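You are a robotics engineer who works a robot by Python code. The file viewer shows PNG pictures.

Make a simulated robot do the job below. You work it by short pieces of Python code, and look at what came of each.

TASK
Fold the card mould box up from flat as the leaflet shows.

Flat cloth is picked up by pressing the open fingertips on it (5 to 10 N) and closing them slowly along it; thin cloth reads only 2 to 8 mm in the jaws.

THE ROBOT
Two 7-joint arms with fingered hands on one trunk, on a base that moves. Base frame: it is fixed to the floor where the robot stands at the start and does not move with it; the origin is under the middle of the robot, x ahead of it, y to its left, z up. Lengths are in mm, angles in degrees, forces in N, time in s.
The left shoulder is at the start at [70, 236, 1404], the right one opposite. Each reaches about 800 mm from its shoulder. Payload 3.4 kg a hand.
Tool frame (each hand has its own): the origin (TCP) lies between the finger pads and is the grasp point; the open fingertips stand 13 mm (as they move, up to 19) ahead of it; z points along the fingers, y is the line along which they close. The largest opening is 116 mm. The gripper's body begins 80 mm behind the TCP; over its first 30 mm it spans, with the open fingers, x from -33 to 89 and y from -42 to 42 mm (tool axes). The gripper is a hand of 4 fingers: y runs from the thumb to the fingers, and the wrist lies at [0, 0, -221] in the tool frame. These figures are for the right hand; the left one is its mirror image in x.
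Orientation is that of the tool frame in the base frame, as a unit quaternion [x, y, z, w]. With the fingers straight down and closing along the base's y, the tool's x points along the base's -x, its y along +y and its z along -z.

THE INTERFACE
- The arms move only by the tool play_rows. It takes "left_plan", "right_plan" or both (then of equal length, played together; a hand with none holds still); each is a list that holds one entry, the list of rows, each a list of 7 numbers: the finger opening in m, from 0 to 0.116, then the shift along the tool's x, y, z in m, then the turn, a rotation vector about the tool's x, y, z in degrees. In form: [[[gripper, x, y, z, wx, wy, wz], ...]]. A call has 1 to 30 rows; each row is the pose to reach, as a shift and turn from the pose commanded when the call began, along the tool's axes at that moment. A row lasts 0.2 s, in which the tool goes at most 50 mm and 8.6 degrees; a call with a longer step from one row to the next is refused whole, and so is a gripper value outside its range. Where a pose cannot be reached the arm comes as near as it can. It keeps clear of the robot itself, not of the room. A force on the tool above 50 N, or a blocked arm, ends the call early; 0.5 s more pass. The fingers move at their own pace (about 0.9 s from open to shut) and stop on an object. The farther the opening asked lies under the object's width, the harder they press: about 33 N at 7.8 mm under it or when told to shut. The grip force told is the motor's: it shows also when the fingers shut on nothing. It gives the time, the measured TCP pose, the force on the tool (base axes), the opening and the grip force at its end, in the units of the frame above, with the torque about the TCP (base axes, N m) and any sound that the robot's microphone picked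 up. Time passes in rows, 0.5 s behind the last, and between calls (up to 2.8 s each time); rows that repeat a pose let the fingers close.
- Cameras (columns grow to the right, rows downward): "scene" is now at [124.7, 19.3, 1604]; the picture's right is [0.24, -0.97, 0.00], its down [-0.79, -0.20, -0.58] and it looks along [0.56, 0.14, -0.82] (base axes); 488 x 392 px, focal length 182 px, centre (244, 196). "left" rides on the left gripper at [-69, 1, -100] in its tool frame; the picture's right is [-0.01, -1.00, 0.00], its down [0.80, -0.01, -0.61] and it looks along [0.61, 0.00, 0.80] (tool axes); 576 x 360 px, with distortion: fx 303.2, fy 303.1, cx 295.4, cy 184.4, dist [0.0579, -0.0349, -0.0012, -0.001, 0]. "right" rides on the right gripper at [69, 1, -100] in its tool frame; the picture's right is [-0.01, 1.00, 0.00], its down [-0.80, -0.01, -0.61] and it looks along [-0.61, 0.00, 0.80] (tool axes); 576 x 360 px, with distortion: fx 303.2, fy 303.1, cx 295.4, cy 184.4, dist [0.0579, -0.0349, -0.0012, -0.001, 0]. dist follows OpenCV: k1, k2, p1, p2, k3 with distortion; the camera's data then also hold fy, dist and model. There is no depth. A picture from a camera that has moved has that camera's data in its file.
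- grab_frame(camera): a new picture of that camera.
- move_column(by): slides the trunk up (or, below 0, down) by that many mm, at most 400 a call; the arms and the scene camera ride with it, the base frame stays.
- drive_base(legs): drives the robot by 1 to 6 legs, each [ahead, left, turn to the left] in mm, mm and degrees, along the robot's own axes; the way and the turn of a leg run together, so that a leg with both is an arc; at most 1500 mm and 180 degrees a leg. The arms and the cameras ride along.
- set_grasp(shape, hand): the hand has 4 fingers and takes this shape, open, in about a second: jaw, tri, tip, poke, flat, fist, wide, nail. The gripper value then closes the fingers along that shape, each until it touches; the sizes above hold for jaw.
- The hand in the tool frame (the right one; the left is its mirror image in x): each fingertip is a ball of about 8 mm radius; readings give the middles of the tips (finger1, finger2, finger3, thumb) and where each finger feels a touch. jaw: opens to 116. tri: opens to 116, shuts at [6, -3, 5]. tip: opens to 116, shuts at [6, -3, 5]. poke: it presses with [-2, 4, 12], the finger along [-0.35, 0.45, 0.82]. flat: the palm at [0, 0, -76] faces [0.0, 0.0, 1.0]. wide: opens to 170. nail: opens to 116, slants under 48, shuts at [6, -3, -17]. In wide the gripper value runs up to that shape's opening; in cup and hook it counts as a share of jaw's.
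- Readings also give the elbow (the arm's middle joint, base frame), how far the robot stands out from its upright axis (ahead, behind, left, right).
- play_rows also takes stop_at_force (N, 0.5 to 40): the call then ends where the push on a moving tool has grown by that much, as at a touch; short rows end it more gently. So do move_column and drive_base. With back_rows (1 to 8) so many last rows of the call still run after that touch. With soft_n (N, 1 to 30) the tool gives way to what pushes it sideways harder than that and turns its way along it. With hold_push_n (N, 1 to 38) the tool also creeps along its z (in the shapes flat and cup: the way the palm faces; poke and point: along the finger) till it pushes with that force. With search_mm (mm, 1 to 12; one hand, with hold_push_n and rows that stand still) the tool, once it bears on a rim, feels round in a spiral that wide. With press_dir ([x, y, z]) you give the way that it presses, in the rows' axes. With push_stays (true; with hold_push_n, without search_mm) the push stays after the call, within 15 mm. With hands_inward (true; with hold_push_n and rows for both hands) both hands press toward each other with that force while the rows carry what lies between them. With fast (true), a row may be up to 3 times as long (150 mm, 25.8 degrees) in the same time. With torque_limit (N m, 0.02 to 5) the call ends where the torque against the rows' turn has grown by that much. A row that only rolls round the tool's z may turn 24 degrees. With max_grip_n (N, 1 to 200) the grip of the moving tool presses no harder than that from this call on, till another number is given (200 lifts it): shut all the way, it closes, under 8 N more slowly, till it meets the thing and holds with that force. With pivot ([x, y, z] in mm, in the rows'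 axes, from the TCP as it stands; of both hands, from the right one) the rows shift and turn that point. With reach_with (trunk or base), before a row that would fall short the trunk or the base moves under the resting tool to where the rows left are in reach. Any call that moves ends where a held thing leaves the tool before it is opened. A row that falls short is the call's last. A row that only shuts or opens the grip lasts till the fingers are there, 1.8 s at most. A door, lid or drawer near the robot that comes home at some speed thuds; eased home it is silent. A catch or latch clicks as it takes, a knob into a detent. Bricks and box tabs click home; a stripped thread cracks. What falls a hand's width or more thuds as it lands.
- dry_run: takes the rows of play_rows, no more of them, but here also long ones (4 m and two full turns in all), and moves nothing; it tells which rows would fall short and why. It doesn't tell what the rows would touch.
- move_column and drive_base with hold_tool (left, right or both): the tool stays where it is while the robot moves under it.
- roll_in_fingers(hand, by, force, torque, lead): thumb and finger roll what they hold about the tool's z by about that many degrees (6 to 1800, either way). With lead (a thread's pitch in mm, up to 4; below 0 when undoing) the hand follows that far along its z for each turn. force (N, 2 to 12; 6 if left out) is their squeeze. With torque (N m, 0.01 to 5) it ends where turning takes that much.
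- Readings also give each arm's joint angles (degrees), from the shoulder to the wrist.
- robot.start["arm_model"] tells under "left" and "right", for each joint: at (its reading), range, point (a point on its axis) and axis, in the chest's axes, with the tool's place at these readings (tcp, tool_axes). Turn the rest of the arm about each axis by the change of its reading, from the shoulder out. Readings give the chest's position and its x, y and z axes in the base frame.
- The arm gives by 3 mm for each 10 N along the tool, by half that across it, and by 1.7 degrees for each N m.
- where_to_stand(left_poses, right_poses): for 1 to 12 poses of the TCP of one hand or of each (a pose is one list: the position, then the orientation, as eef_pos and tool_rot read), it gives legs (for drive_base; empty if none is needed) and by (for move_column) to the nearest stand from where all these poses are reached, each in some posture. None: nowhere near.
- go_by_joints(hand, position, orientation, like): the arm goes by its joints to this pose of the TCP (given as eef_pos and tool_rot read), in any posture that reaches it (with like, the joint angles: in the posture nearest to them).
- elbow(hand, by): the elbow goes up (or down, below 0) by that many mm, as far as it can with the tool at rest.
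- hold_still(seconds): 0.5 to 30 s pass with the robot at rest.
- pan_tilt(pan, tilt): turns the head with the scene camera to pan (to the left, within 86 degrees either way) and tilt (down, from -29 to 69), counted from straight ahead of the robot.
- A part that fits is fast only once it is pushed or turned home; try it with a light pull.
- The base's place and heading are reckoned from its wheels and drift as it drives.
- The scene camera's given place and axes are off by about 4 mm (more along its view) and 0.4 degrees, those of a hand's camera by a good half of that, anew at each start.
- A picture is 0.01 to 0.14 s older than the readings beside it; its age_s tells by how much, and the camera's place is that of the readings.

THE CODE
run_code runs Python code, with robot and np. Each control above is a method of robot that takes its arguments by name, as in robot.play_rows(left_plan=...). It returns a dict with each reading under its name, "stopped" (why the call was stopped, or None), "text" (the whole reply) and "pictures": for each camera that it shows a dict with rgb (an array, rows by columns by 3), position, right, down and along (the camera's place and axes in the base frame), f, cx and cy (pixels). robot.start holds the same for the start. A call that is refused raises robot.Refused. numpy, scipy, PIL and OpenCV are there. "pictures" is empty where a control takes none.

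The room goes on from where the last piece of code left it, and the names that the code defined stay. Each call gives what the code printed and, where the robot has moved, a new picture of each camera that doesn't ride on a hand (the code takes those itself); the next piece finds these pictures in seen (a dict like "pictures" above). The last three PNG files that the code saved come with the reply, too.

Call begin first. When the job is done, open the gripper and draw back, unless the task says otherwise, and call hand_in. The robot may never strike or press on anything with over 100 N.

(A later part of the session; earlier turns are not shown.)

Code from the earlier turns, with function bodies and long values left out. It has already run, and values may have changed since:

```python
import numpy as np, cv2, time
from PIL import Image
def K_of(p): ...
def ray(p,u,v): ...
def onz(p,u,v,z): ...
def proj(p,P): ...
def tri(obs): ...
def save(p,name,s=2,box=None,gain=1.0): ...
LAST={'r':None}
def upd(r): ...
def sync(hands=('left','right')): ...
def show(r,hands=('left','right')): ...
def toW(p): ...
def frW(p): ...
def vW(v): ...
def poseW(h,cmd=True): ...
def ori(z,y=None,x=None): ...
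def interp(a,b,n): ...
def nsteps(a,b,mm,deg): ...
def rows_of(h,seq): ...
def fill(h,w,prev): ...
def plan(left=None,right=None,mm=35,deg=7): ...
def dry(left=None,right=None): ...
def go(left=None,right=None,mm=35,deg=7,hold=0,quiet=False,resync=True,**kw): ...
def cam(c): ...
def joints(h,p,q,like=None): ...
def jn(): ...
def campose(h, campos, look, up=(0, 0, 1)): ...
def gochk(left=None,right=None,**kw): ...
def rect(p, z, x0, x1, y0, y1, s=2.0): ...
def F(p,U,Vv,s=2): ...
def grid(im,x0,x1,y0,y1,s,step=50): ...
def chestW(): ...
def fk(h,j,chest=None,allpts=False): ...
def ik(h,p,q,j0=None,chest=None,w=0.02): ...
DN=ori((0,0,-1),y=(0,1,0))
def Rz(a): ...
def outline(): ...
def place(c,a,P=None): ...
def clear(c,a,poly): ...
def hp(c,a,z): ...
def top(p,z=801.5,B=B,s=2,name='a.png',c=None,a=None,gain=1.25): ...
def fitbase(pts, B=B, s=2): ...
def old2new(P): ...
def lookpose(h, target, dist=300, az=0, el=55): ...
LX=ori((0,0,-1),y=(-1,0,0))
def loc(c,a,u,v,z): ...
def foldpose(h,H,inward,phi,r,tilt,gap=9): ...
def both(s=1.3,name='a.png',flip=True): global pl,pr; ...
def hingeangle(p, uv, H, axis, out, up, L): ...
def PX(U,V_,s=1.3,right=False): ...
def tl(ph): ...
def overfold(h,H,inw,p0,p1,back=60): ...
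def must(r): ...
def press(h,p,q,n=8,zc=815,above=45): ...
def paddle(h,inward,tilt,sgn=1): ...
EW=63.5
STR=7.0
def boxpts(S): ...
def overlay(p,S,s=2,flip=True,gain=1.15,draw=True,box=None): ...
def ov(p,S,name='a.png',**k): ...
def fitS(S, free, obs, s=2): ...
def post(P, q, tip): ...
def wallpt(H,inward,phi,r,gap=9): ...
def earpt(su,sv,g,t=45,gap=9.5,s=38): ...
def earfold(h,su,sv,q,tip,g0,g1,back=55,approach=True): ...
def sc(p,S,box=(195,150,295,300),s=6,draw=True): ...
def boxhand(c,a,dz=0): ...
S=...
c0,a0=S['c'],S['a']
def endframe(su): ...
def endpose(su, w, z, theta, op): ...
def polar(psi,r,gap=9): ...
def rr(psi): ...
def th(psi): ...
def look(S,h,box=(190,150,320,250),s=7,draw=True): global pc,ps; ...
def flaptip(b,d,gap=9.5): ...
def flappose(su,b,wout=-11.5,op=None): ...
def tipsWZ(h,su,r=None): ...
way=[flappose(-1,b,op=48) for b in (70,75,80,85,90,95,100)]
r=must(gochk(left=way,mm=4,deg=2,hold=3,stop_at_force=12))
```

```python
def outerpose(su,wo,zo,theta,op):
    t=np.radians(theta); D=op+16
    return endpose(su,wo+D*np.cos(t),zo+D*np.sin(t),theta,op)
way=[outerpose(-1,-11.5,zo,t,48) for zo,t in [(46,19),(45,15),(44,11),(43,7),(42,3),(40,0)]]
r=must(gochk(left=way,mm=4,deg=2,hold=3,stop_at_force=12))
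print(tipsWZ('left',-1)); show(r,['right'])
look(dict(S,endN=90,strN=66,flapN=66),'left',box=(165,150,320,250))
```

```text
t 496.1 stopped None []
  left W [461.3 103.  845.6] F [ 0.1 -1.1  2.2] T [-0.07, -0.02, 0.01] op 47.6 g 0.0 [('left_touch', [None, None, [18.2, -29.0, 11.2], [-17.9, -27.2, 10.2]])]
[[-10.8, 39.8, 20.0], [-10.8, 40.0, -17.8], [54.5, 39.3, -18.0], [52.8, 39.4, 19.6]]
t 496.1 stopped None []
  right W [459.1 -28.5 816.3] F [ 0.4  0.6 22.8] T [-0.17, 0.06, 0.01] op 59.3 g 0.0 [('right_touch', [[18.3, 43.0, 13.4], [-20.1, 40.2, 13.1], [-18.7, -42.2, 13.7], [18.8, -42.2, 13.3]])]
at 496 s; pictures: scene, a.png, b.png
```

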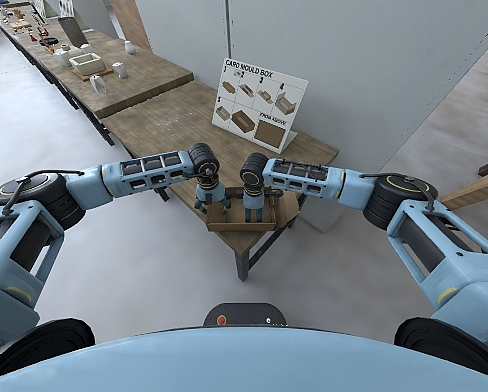

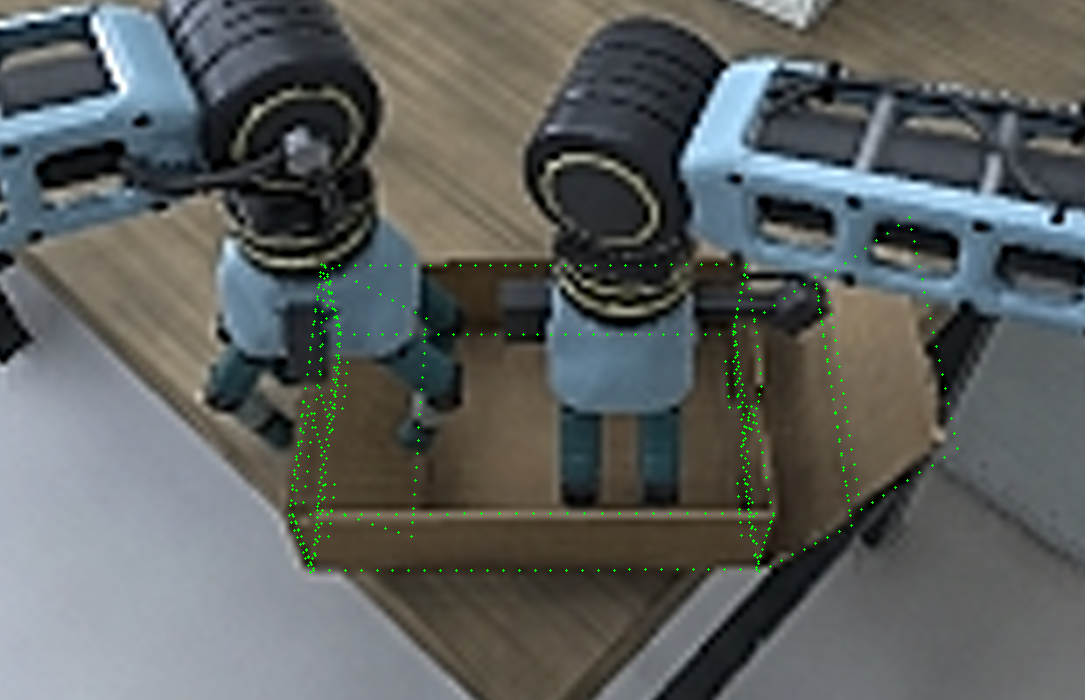

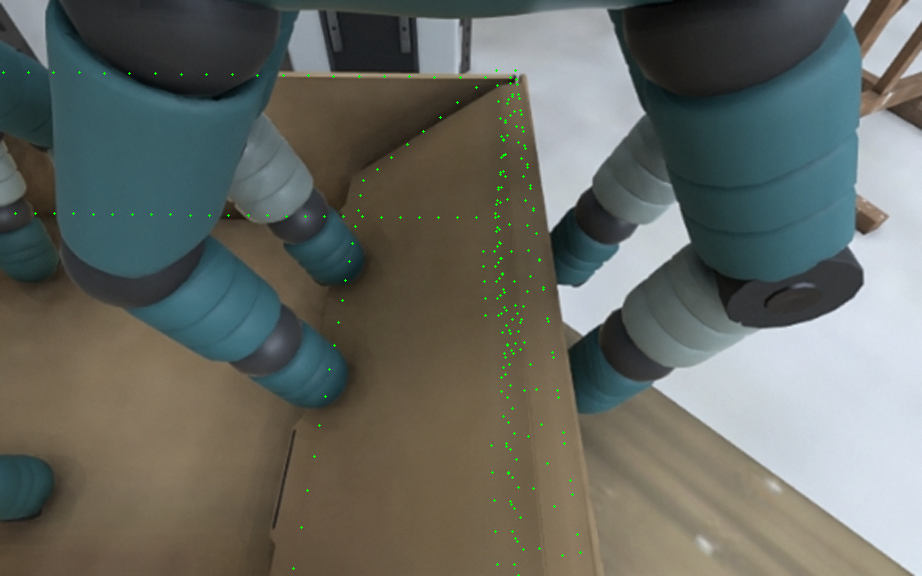

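```python
r=go(left=[outerpose(-1,-10.5,37,0,42),outerpose(-1,-10.5,35,0,36)],mm=4,deg=2,hold=3,stop_at_force=15,max_grip_n=15)
print(tipsWZ('left',-1)); show(r,['right'])
look(dict(S,endN=90,strN=72,flapN=72),'left',box=(165,150,320,250))
```

```text
t 497.7 stopped None []
  left W [460.7 108.7 841.6] F [0.2 1.7 4.3] T [-0.0, 0.01, 0.0] op 36.6 g 1.8 [('left_touch', [[-18.8, 18.9, 4.2], [18.8, 18.6, 3.6], [19.2, -18.1, 7.5], None])]
[[-10.2, 36.6, 18.9], [-10.1, 36.5, -18.8], [38.0, 36.5, -18.6], [40.0, 37.0, 20.2]]
t 497.7 stopped None []
  right W [459.2 -28.5 816.4] F [ 0.7 -1.3 21.4] T [0.02, -0.08, 0.01] op 58.7 g 0.1 [('right_touch', [[18.6, 41.6, 13.4], [-18.6, 41.0, 12.8], [-17.9, -41.1, 13.1], [18.4, -40.9, 13.1]])]
at 498 s; pictures: scene, a.png, b.png
```

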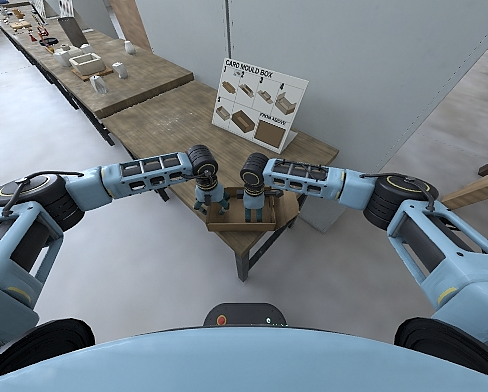

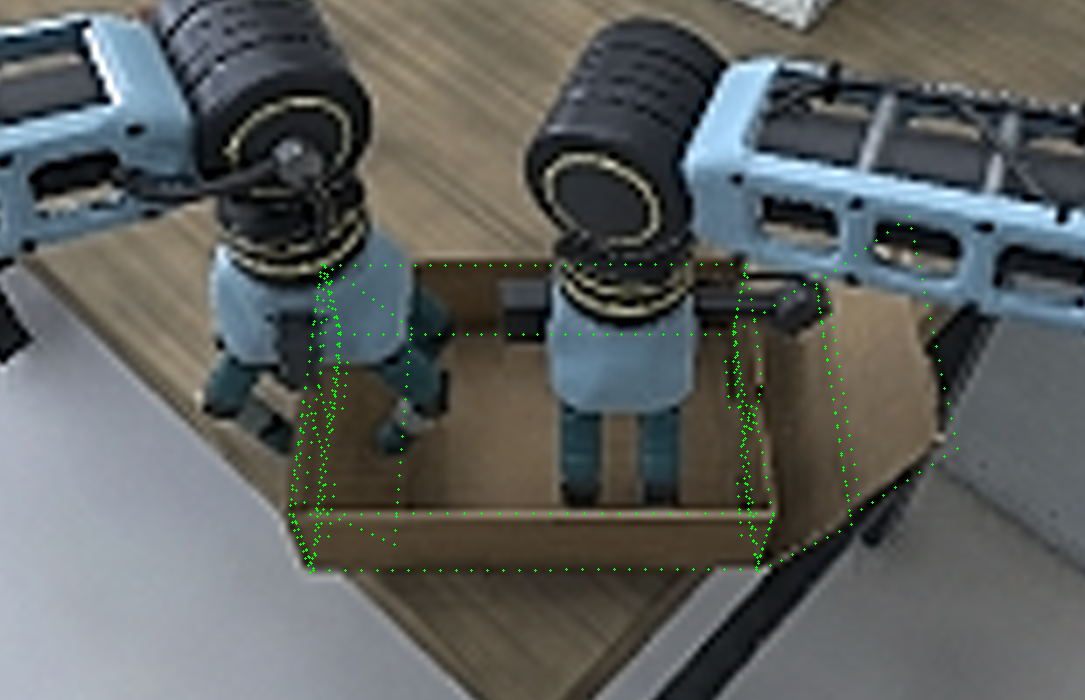

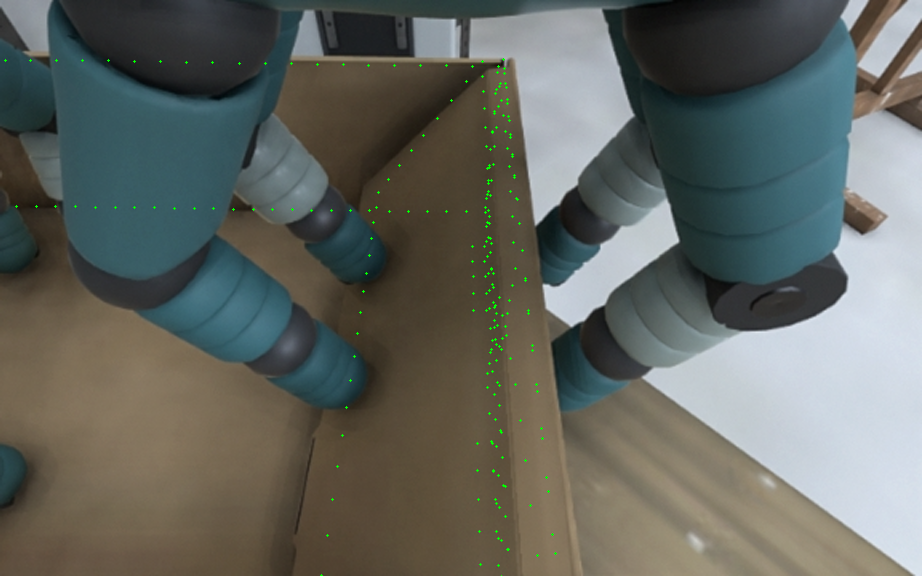

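```python
r=go(left=[outerpose(-1,-10.3,zo,0,op) for zo,op in [(33,30),(31,24),(30,18)]],mm=4,deg=2,hold=3,stop_at_force=15,max_grip_n=15)
print(tipsWZ('left',-1)); show(r,['right'])
look(dict(S,endN=90,strN=84,flapN=84),'left',box=(165,150,320,250),draw=False)
```

```text
t 499.8 stopped None []
  left W [460.4 117.3 837. ] F [-0.4  0.6  3. ] T [-0.0, 0.06, 0.03] op 26.9 g 14.5 [('left_touch', [[-18.9, 9.4, 2.8], [19.3, 9.7, 1.7], [18.8, -11.1, 3.5], [-18.9, -11.8, 3.5]])]
[[-9.5, 33.9, 19.4], [-8.8, 34.1, -18.0], [22.8, 33.7, -19.4], [22.7, 33.9, 19.1]]
t 499.8 stopped None []
  right W [458.9 -28.5 816.4] F [ 0.2 -0.5 22.5] T [-0.05, 0.08, 0.0] op 60.9 g 0.0 [('right_touch', [[18.7, 41.9, 13.7], [-16.7, 44.3, 13.3], [-18.4, -41.5, 12.7], [20.0, -41.3, 12.9]])]
at 500 s; pictures: scene, a.png, b.png
```

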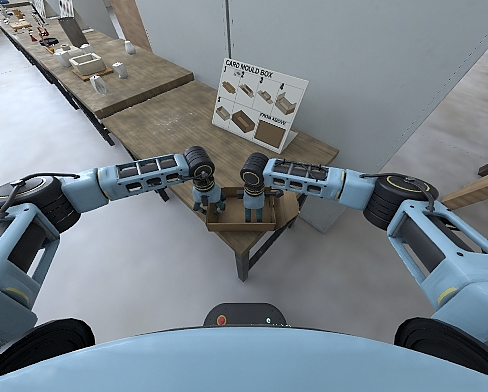

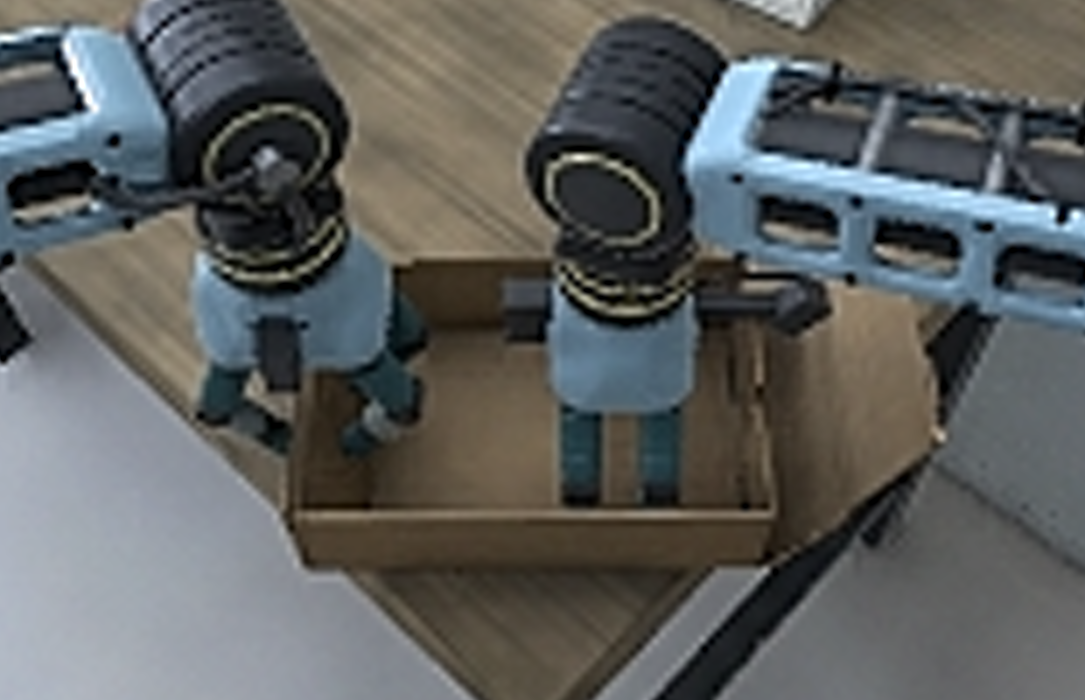

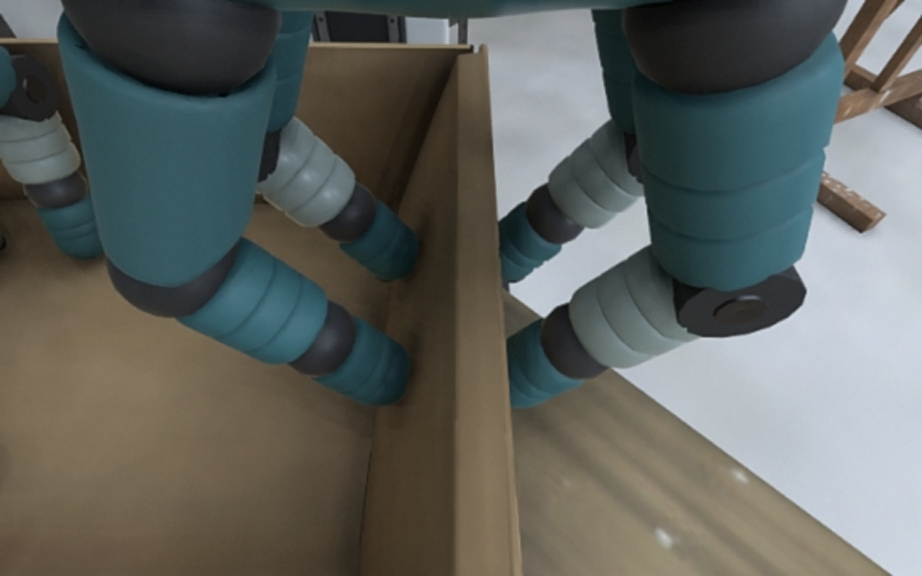

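```python
pr=cam('right'); pl=cam('left')
ov(pr,S,'a.png',s=2.4,draw=False,gain=1.6)
save(pl['rgb'][::-1,::-1][150:360,180:360],'b.png',4,gain=1.7)
```

```text
at 500 s; pictures: a.png, b.png
```

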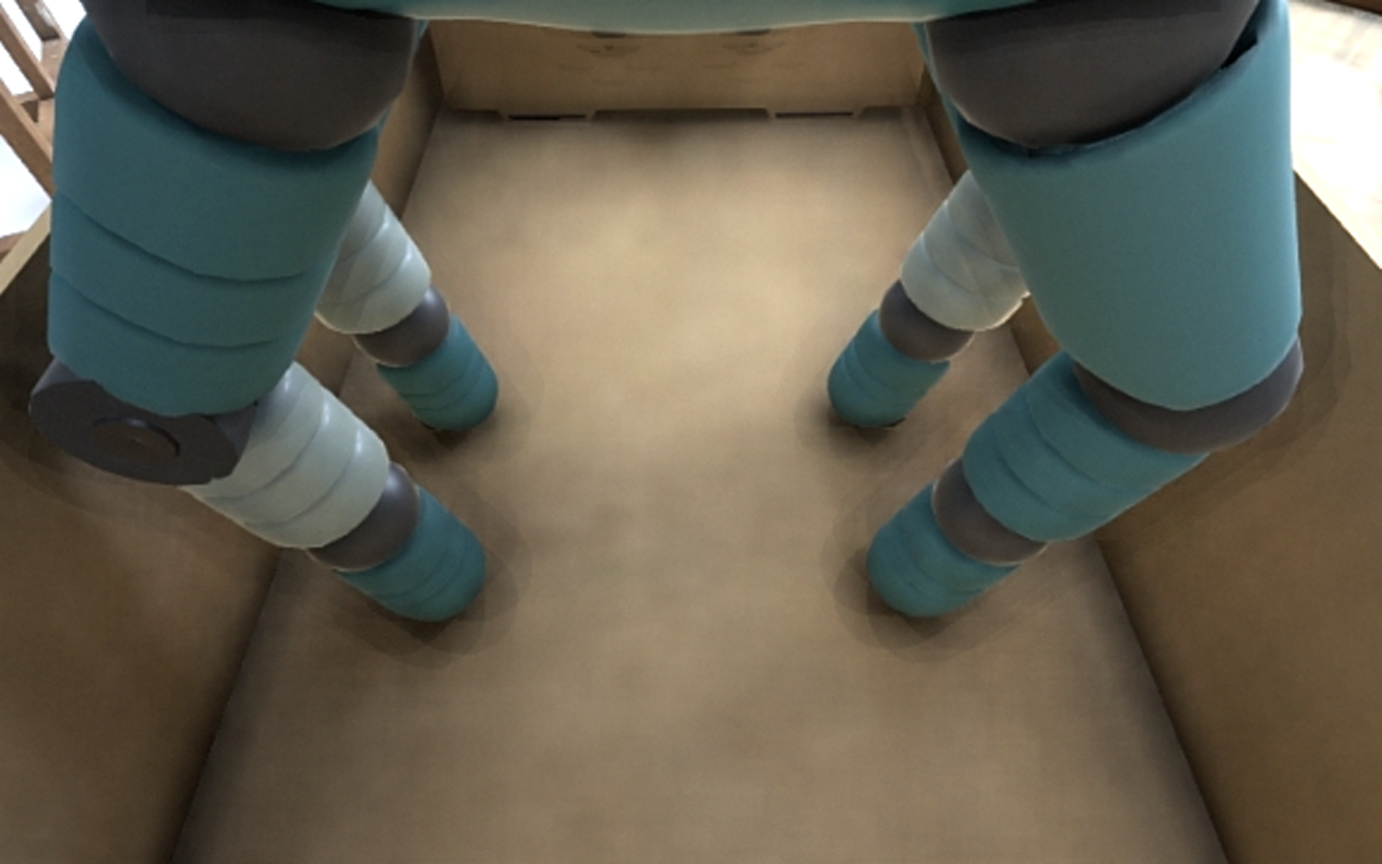

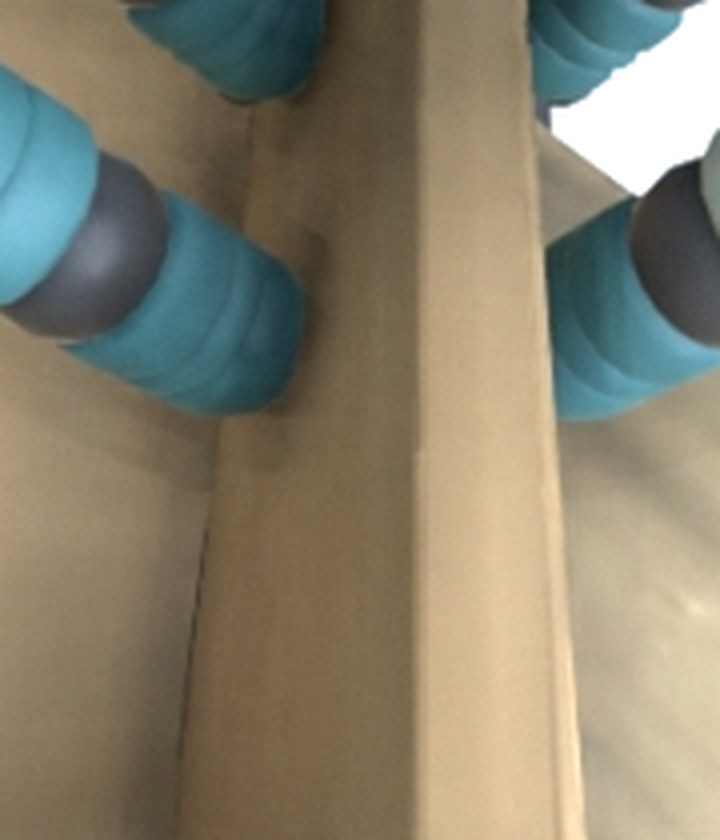

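```python
r=go(left=[outerpose(-1,-10,30,0,op)[:2]+(g,) for op,g in [(15,0.010),(12,0.004)]],mm=4,deg=2,hold=5,stop_at_force=20,max_grip_n=25)
print(tipsWZ('left',-1)); show(r,['right'])
pr=cam('right'); pl=cam('left')
save(pr['rgb'][::-1,::-1][0:90,160:410],'a.png',5,gain=1.6)
ov(pl,S,'b.png',s=1.6,draw=False,gain=1.4)
```

```text
t 501.9 stopped None []
  left W [460.2 122.  834.2] F [1.8 4.2 0. ] T [0.04, -0.0, 0.09] op 22.5 g 24.6 [('left_touch', [[-19.0, 5.8, 1.5], [19.4, 4.9, 0.0], [19.1, -4.9, -0.4], [-18.8, -4.4, 0.3]])]
[[-8.8, 33.8, 18.7], [-7.7, 33.4, -18.3], [11.1, 32.9, -18.0], [11.2, 33.1, 19.7]]
t 501.9 stopped None []
  right W [458.8 -28.8 816.1] F [-0.9 -2.9 21.2] T [-0.11, -0.03, 0.06] op 50.3 g 0.9 [('right_touch', [[18.6, 33.8, 13.3], [-18.9, 37.0, 12.4], [-15.9, -35.0, 12.5], [18.6, -36.2, 12.5]])]
at 502 s; pictures: scene, a.png, b.png
```

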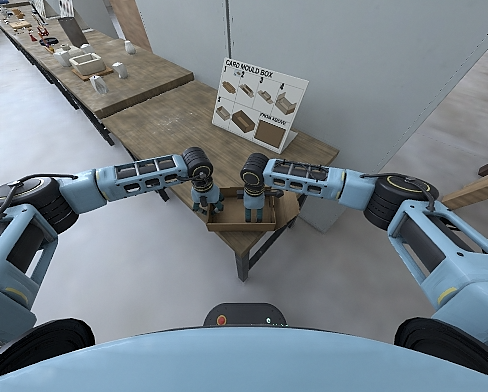

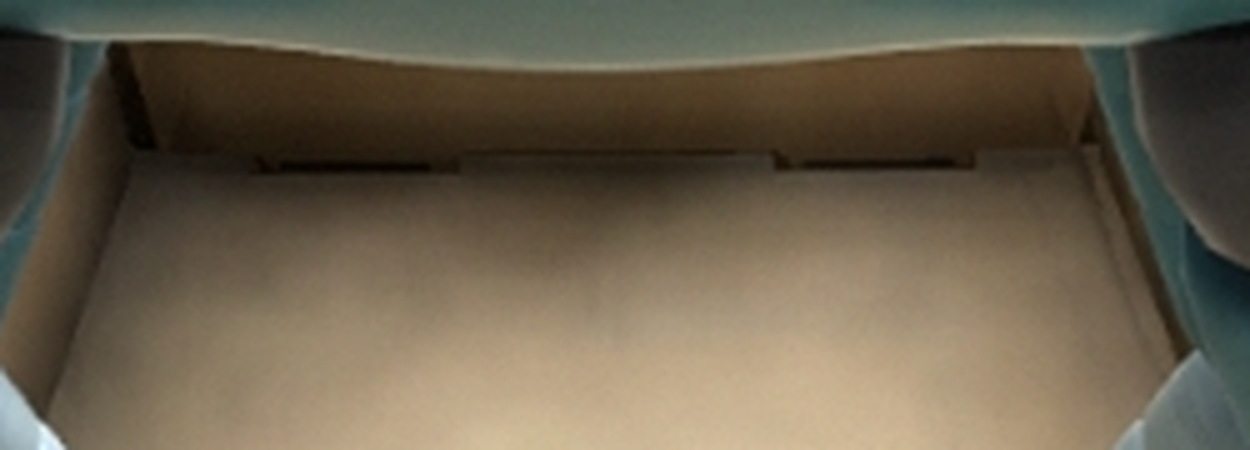

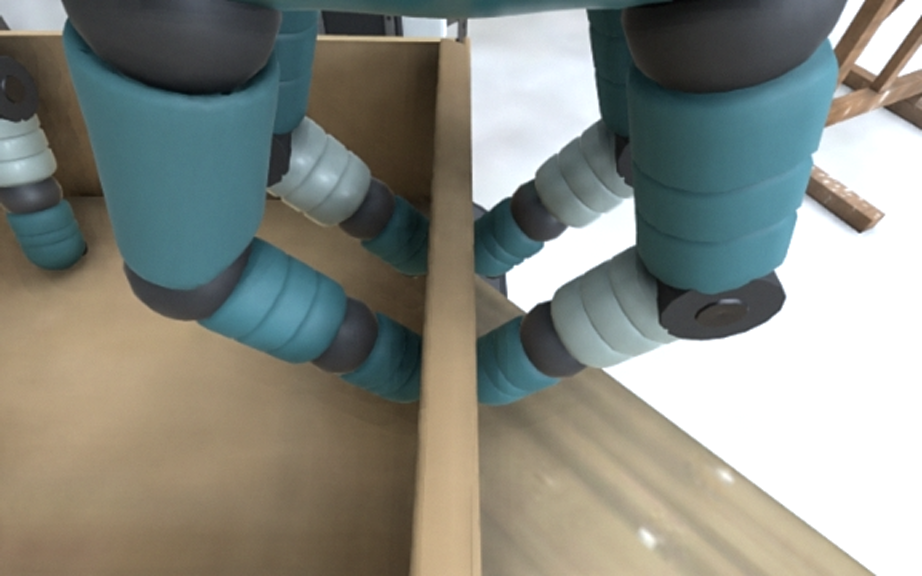

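```python
print([k for k in r if not k.startswith(('left','right'))]); print(r['text'][-400:])
r=go(left=[outerpose(-1,-11,30,0,op) for op in (16,24,32)],mm=4,deg=2,hold=5,max_grip_n=25)
print(tipsWZ('left',-1)); show(r,['right'])
pr=cam('right'); pl=cam('left')
save(pr['rgb'][::-1,::-1][0:90,160:410],'a.png',5,gain=1.6)
ov(pl,S,'b.png',s=1.6,draw=False,gain=1.4)
```

```text
['stopped', 'text', 'time_s', 'trunk travel left (down, up)', 'robot x, y, heading', 'stands out', 'chest position', 'chest axes', 'head pan, tilt', 'pictures']
1.5, -112.7]
right_elbow: [376.9, 298.0, 1091.2]
left joints allow a turn about the tool's z of: [140.0, -230.0]
trunk travel left (down, up): [-700.0, 240.0]
robot x, y, heading: [411.7, 730.8, -51.8]
stands out: [556.0, 263.0, 434.0, 357.0]
chest position: [412.8, 731.9, 1194.3]
chest axes: [[0.618, -0.7862, -0.0007], [0.7862, 0.618, -0.0006], [0.0009, -0.0001, 1.0]]
head pan, tilt: [-0.1, 55.0]
t 504.1 stopped None [('heard', 'click, click')]
  left W [460.6 115.7 836. ] F [-0.6 10.8  2.1] T [0.06, 0.01, 0.04] op 29.8 g 0.0 [('left_touch', [[-18.8, 11.3, 0.8], [18.7, 10.8, 0.2], None, None])]
  >> ['heard: click, click']
[[-8.7, 34.1, 19.5], [-8.2, 33.8, -18.5], [22.1, 35.3, -18.4], [22.4, 34.9, 19.7]]
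t 504.1 stopped None [('heard', 'click, click')]
  right W [458.8 -28.8 816. ] F [-0.4 -4.7 21.9] T [-0.17, -0.03, 0.07] op 51.1 g 0.7 [('right_touch', [[17.0, 34.7, 12.9], [-19.4, 36.2, 12.4], [-16.5, -37.1, 13.5], [17.1, -36.4, 12.6]])]
at 504 s; pictures: scene, a.png, b.png
```

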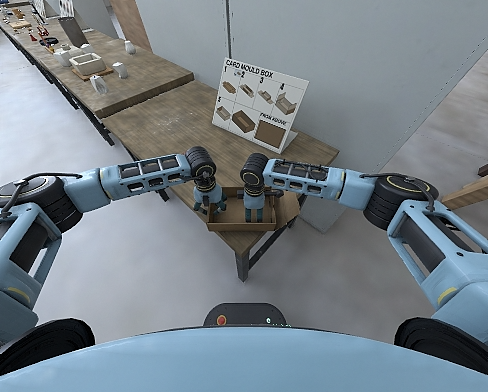

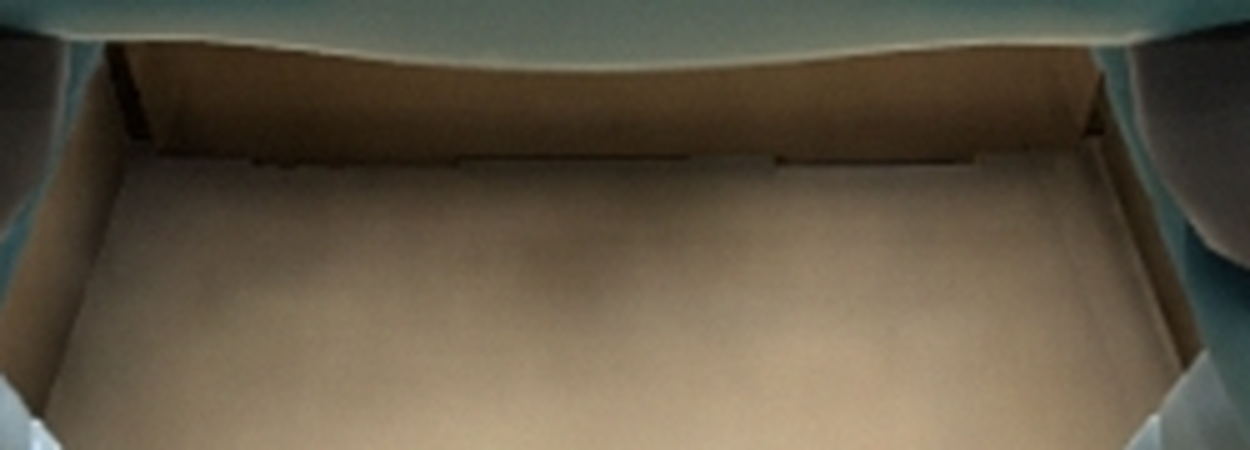

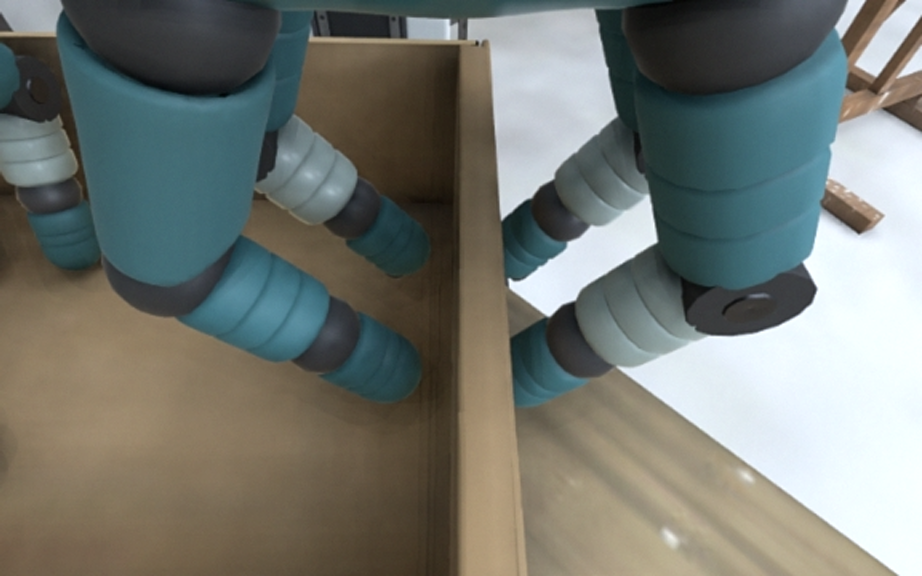

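```python
r=go(left=[outerpose(-1,-24,32,0,40)],mm=3,hold=4)
print(tipsWZ('left',-1))
p,q=poseW('left')
r=go(left=[(p+[0,0,70],q)],mm=10,stop_at_force=5)
must(gochk(left=[((440,230,980),DN,0.116)]))
pr=cam('right'); ps=cam('scene')
S.update(endN=90,strN=90,flapN=90)
save(pr['rgb'][::-1,::-1][0:90,160:410],'b.png',5,gain=1.6)
Image.fromarray(sc(ps,S,(165,150,320,250),7,draw=False)).save('a.png')
```

```text
t 506.3 stopped None []
  left W [460.9 119.8 836.5] F [ 0.3 -0.9  0.2] T [0.01, 0.02, -0.01] op 39.6 g 0.1 []
[[-23.5, 30.0, 19.3], [-23.9, 30.2, -18.4], [32.7, 30.5, -17.4], [31.4, 32.0, 19.9]]
t 509.6 stopped None []
  left W [461.4 120.7 907.1] F [-0.1 -0.1  0.2] T [0.01, -0.01, 0.02] op 39.6 g 0.0 []
t 511.0 stopped None []
  left W [440.7 231.3 980.3] F [-0.7  0.7  0.4] T [-0.0, -0.02, -0.02] op 115.9 g 0.0 []
at 511 s; pictures: scene, b.png, a.png
```

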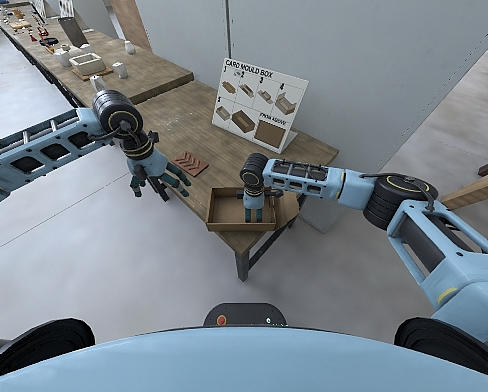

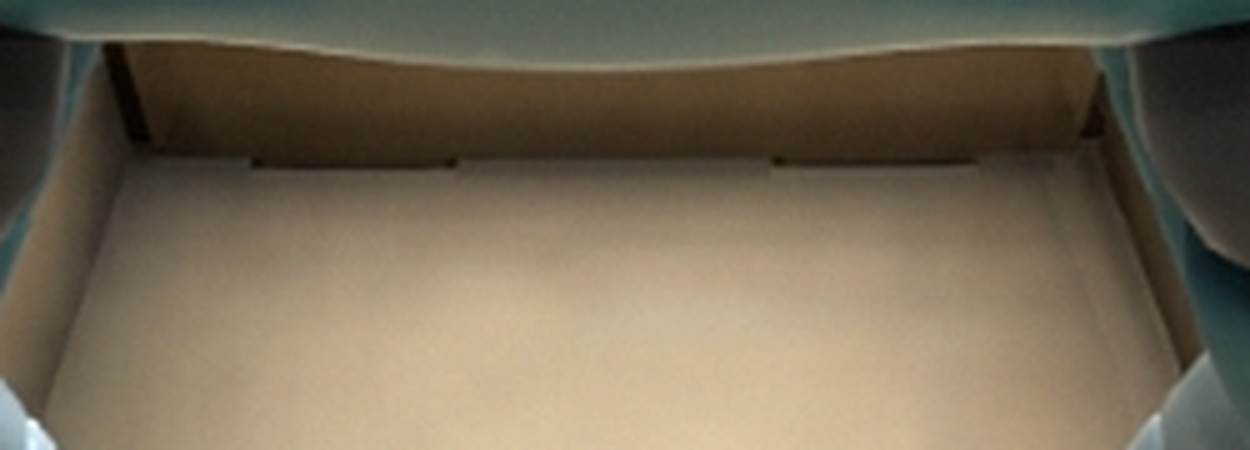

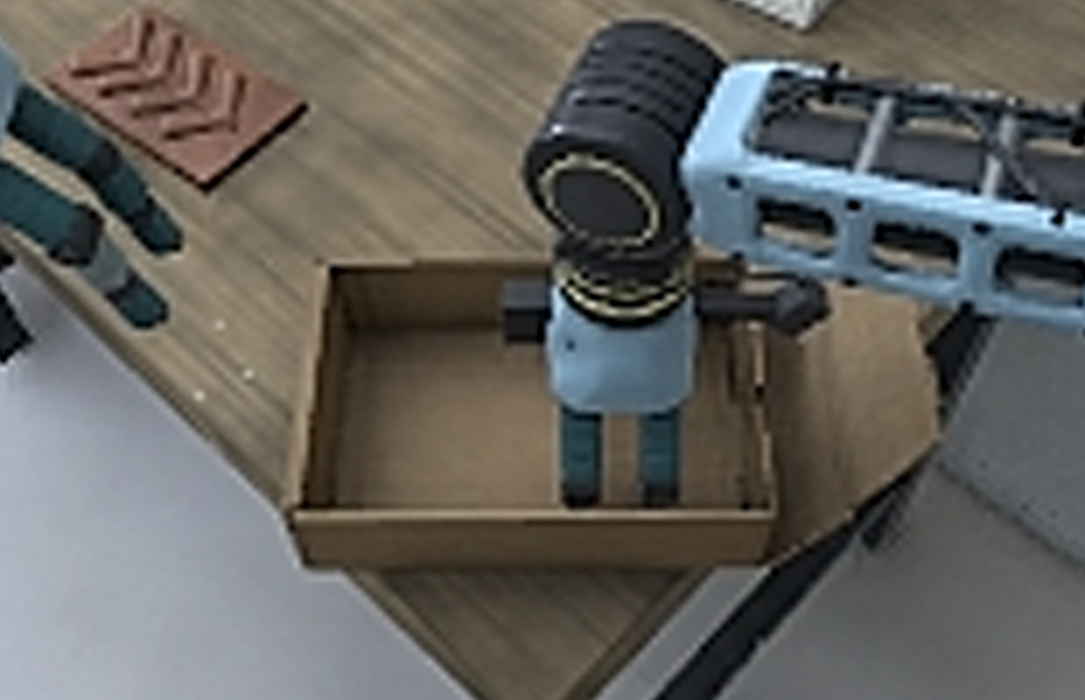

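```python
p,q=poseW('right')
must(gochk(right=[(p+[0,0,160],q)],mm=20))
must(gochk(right=[((420,-10,985),DN)]))
must(gochk(right=[lookpose('right',(460,0,830),300,0,62)+(0.116,)]))
S.update(endF=57,strF=4,flapF=4)
pr=cam('right'); ov(pr,S)
```

```text
!! off right 9.5 0.4
t 513.0 stopped None []
  right W [455.9 -27.8 967.4] F [ 0.5  0.3 -0.7] T [-0.01, -0.01, -0.02] op 59.5 g 0.0 []
  !! off right 3.8 0.4
t 516.0 stopped None []
  right W [423.2 -11.2 983.4] F [0.3 0.4 1.1] T [0.0, 0.04, -0.01] op 59.5 g 0.1 []
t 516.9 stopped None []
  right W [371.   -0.8 985. ] F [-0.3  0.1  0.6] T [-0.0, -0.02, -0.03] op 115.3 g 0.0 []
at 517 s; pictures: scene, a.png
```

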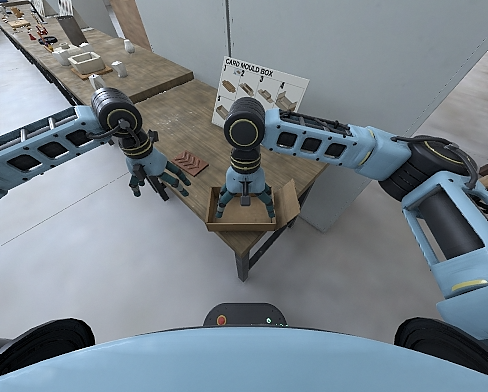

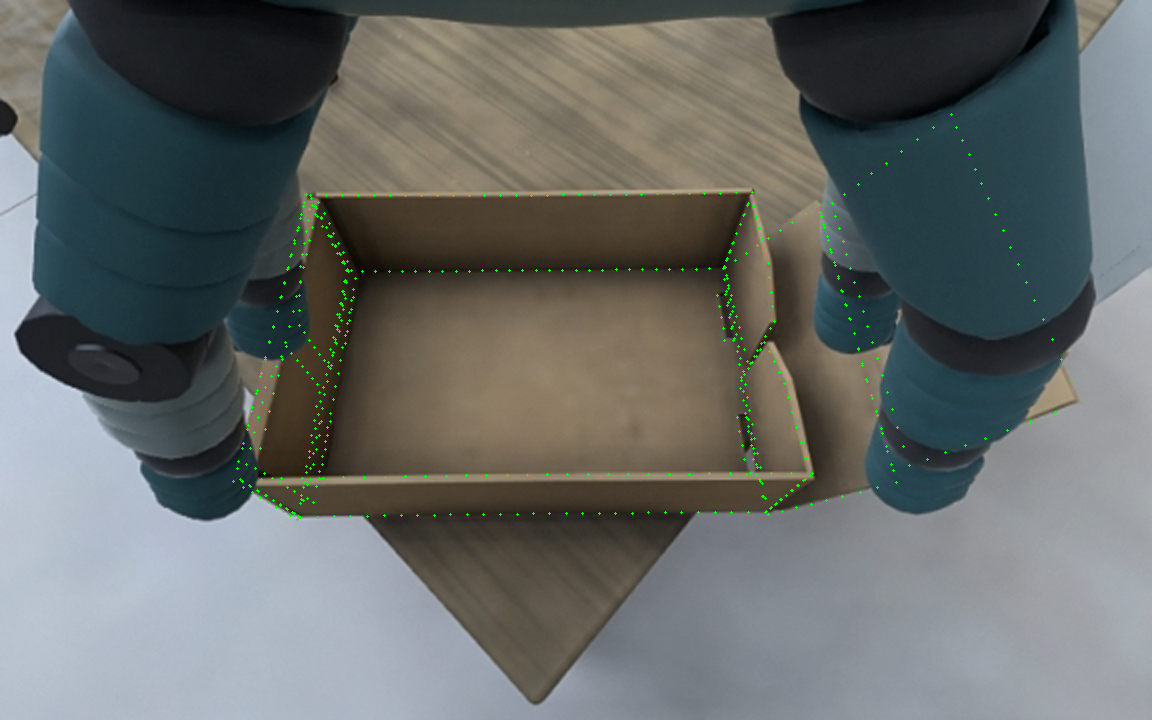

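```python
must(gochk(right=[((420,-120,1010),DN),((450,-280,990),DN,0.048)]))
must(gochk(left=[((455,130,960),LX,0.06)]))
r=press('left',loc(c0,a0,-38,0,0),Rz(a0+90)*LX,n=22,above=120)
def th2(psi): return np.interp(psi,[40,100],[55,50])
st=endpose(1,*polar(42,100),55,48)
must(gochk(right=[(st[0]+[0,-60,80],st[1])]))
must(gochk(right=[(st[0]+[0,-35,0],st[1])])); r=must(gochk(right=[st],mm=10,stop_at_force=4)); assert not r['stopped']
r=must(gochk(right=[endpose(1,*polar(ps_,rr(ps_)),th2(ps_),48) for ps_ in range(47,101,5)],mm=10,hold=2,stop_at_force=8)); assert not r['stopped']
print(tipsWZ('right',1))
def flappose2(su,b,op=48):
    d=np.interp(b,[32,70,180],[28,40,40]); w,z=flaptip(b,d)
    return endpose(su,w,z,np.interp(b,[32,70,90,120,150],[50,35,28,12,0]),op)
r=must(gochk(right=[flappose2(1,b) for b in range(35,91,5)],mm=4,deg=2,hold=3,stop_at_force=12))
print(tipsWZ('right',1))
look(dict(S,endF=90,strF=45,flapF=45),'right',box=(175,150,330,250))
```

```text
t 520.0 stopped None []
  right W [ 449.3 -280.1  991.5] F [ 0.4  0.2 -0.1] T [-0.01, 0.03, 0.0] op 47.6 g 0.0 []
t 523.8 stopped None []
  left W [454.1 128.8 959.8] F [-0.1 -0.2  0.5] T [0.0, 0.0, -0.01] op 59.7 g 0.0 []
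  !! off left 2.6 0.1
  >> ["stopped in row 6 (left hand): the force on the tool changed by as much as was asked; the commanded pose now lies on the row's line, as far along as the tool got"]
t 533.6 stopped None []
  left W [459.7  50.  816.1] F [ 0.1  1.4 22. ] T [0.12, 0.25, -0.03] op 60.5 g 0.1 [('left_touch', [[-18.6, 41.9, 13.4], [19.2, 42.4, 13.2], [18.6, -40.6, 12.3], [-17.8, -42.5, 13.1]])]
t 535.8 stopped None []
  right W [ 459.1 -264.2  918.1] F [-0.8  0.4 -0.3] T [0.02, 0.02, 0.02] op 47.7 g 0.1 []
  !! off right 3.3 0.3
t 537.8 stopped None []
  right W [ 461.6 -238.1  834.9] F [ 0.5 -0.5 -0.4] T [0.01, 0.0, 0.01] op 47.7 g 0.0 []
t 539.8 stopped None []
  right W [ 460.9 -202.3  840.2] F [0.3 0.3 0.2] T [-0.02, 0.01, -0.01] op 47.7 g 0.0 []
t 544.6 stopped None []
  right W [ 460.2 -121.1  877.9] F [-0.7 -3.3 -0.1] T [0.07, -0.02, 0.02] op 47.6 g 0.0 [('right_touch', [[19.6, 34.3, 13.8], [-17.2, 35.7, 13.4], None, None])]
[[3.1, 98.4, -19.3], [3.4, 98.1, 18.8], [-37.7, 49.7, 19.5], [-37.6, 48.9, -17.8]]
t 548.3 stopped None []
  right W [460.2 -86.  871.2] F [-0.3 -0.8  2.7] T [0.08, 0.02, 0.03] op 48.1 g 0.1 [('right_touch', [[18.9, 31.2, 11.6], [-18.0, 29.5, 11.8], None, None])]
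[[45.2, 82.2, -19.0], [44.6, 80.7, 18.9], [-11.7, 51.2, 19.7], [-11.8, 50.4, -17.6]]
at 548 s; pictures: scene, a.png, b.png
```

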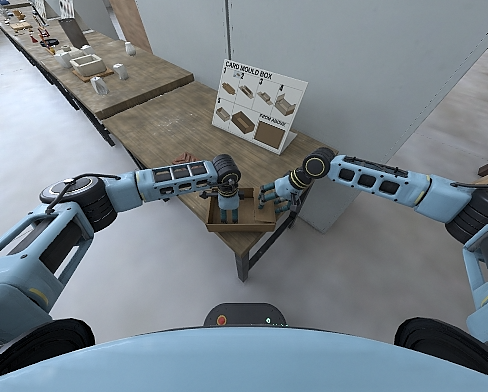

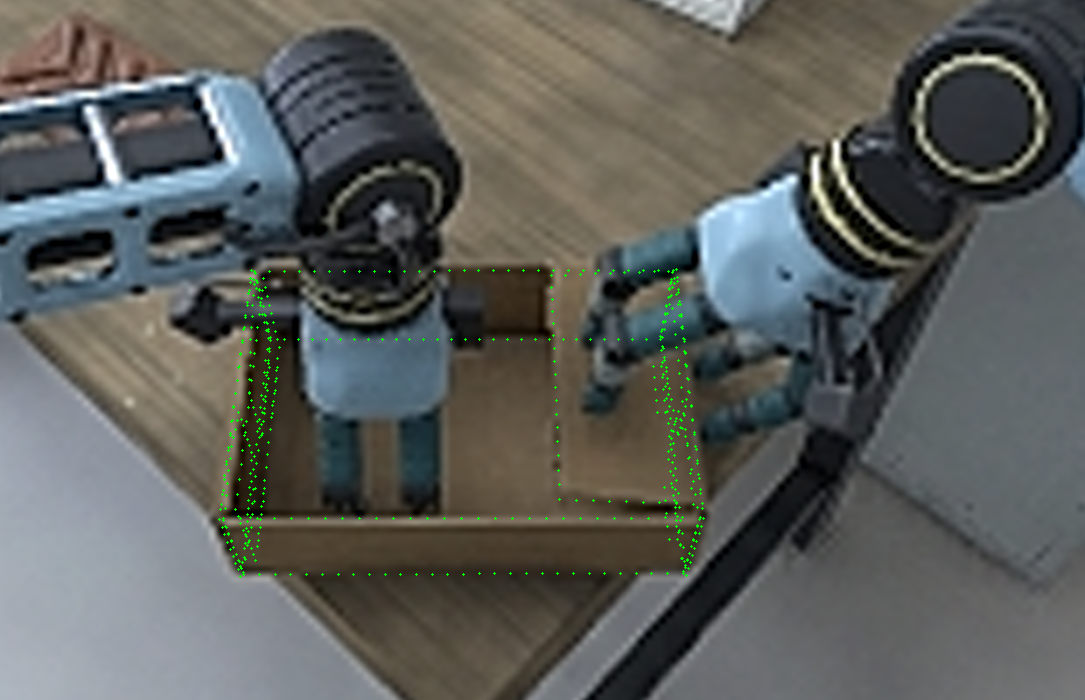

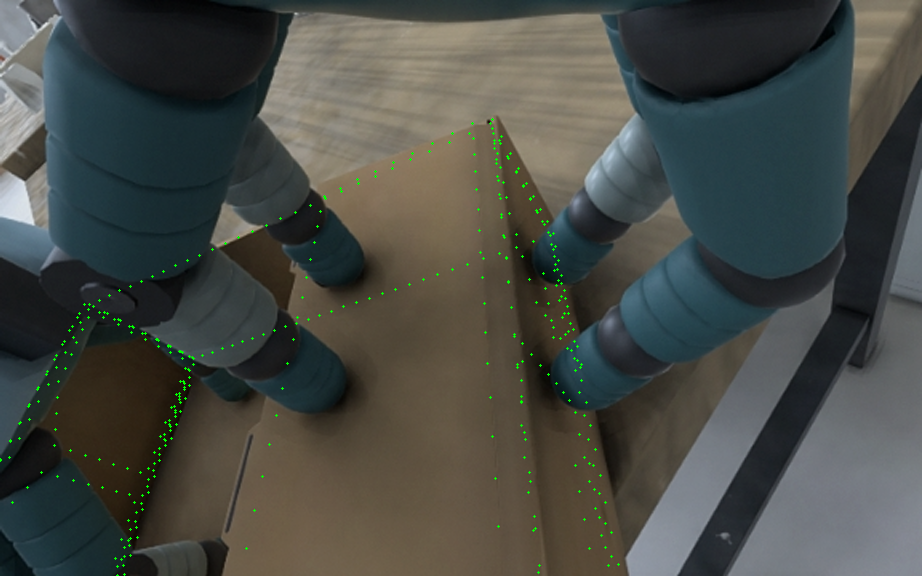

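```python
way=[flappose2(1,b) for b in (95,100)]+[outerpose(1,-11.5,zo,t,48) for zo,t in [(46,19),(45,15),(44,11),(43,7),(42,3),(40,0)]]
r=must(gochk(right=way,mm=4,deg=2,hold=3,stop_at_force=12)); assert not r['stopped']
print(tipsWZ('right',1))
r=go(right=[outerpose(1,-10.5,36,0,42),outerpose(1,-10.5,33,0,36)],mm=4,deg=2,hold=3,stop_at_force=15,max_grip_n=15)
print(tipsWZ('right',1)); show(r,['left'])
look(dict(S,endF=90,strF=72,flapF=72),'right',box=(175,150,330,250),draw=False)
```

```text
t 552.5 stopped None []
  right W [458.7 -79.  848.3] F [-0.7  1.3  2. ] T [0.06, -0.01, -0.01] op 47.7 g 0.1 [('right_touch', [[18.9, 29.3, 11.0], [-18.6, 28.3, 11.3], None, None])]
[[54.4, 43.2, -20.4], [52.9, 42.1, 17.5], [-10.6, 42.7, 17.9], [-10.9, 42.1, -19.4]]
t 554.5 stopped None []
  right W [459.2 -83.3 840.2] F [ 0.4 -0.   1.8] T [0.03, 0.0, -0.01] op 39.1 g 4.6 [('right_touch', [[19.1, 21.2, 8.7], [-18.8, 20.4, 9.2], [-19.8, -18.8, 4.0], None])]
[[42.8, 35.2, -19.8], [43.0, 35.2, 18.5], [-9.1, 35.2, 17.7], [-9.8, 35.0, -18.9]]
t 554.5 stopped None []
  left W [459.5  49.8 815.9] F [ 0.2 -0.  23. ] T [0.12, 0.4, 0.03] op 59.9 g 0.0 [('left_touch', [[-19.3, 41.8, 12.5], [17.3, 41.6, 13.0], [18.4, -41.2, 12.8], [-18.6, -41.9, 12.9]])]
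at 555 s; pictures: scene, a.png, b.png
```

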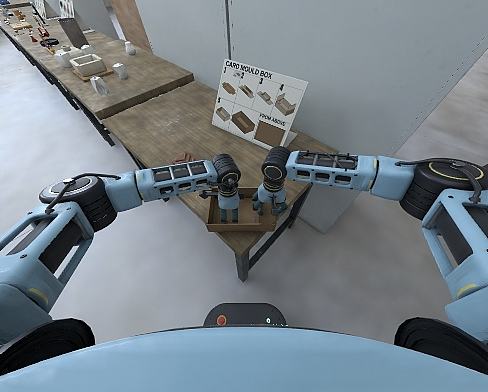

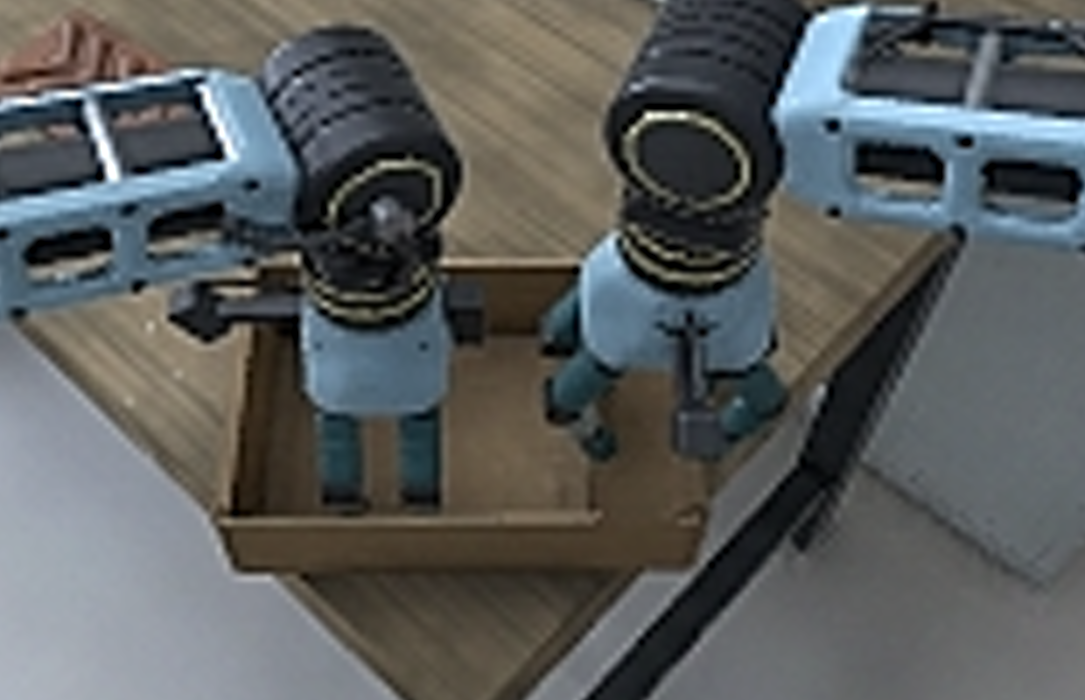

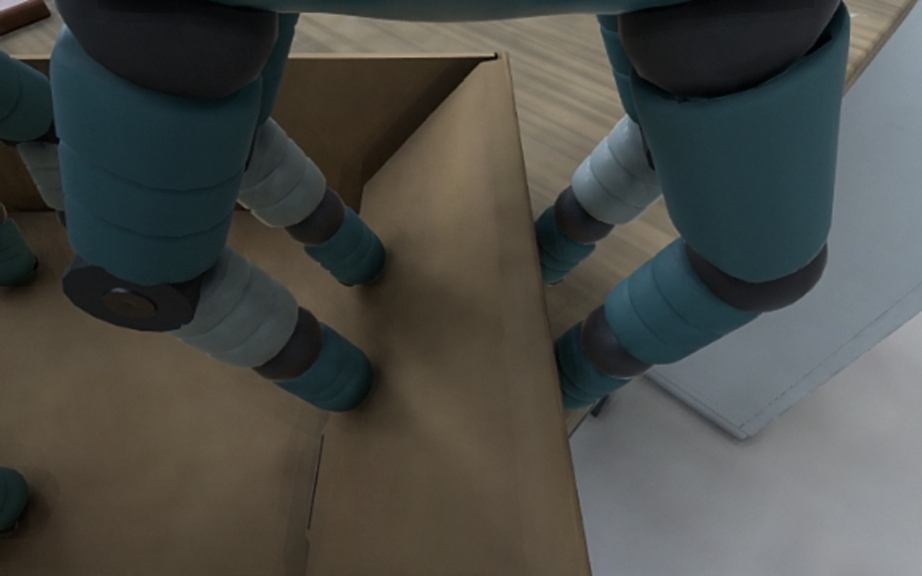

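```python
r=go(right=[outerpose(1,-10.3,zo,0,op) for zo,op in [(31,30),(29,24),(28,18)]],mm=4,deg=2,hold=3,stop_at_force=15,max_grip_n=15)
print(tipsWZ('right',1)); assert not r['stopped']
r=go(right=[outerpose(1,-10,28,0,op)[:2]+(g,) for op,g in [(14,0.010),(10,0.004)]],mm=4,deg=2,hold=5,stop_at_force=20,max_grip_n=24)
print(tipsWZ('right',1)); show(r,['left'])
pr=cam('right'); pl=cam('left')
save(pl['rgb'][::-1,::-1][0:90,160:410],'a.png',5,gain=1.4)
ov(pr,S,'b.png',s=1.6,draw=False,gain=1.4)
```

```text
t 556.2 stopped None []
  right W [460.  -92.1 834.8] F [0.9 0.  3.8] T [-0.0, -0.04, -0.03] op 27.1 g 15.0 [('right_touch', [[18.9, 9.7, 3.9], [-19.6, 9.7, 4.2], [-19.6, -10.5, 2.3], [18.3, -11.0, 2.2]])]
[[23.2, 32.1, -19.1], [23.2, 32.3, 18.9], [-8.4, 32.1, 19.0], [-8.0, 32.5, -18.1]]
t 558.2 stopped None []
  right W [459.2 -95.9 833.2] F [-0.2 -0.1  0. ] T [-0.0, -0.09, -0.12] op 22.9 g 23.8 [('right_touch', [[19.0, 3.2, -1.1], [-19.0, 2.9, -1.2], [-18.6, -6.7, 1.1], [18.9, -5.5, -0.1]])]
[[12.3, 33.3, -19.4], [12.0, 32.4, 17.9], [-7.2, 30.7, 18.1], [-7.6, 31.7, -20.5]]
t 558.2 stopped None []
  left W [459.5  49.8 816. ] F [-1.7  0.3 23.1] T [0.28, 0.24, 0.04] op 60.1 g 0.2 [('left_touch', [[-18.0, 42.2, 12.5], [18.6, 41.8, 13.4], [19.0, -40.6, 12.9], [-18.0, -42.0, 12.3]])]
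at 558 s; pictures: scene, a.png, b.png
```

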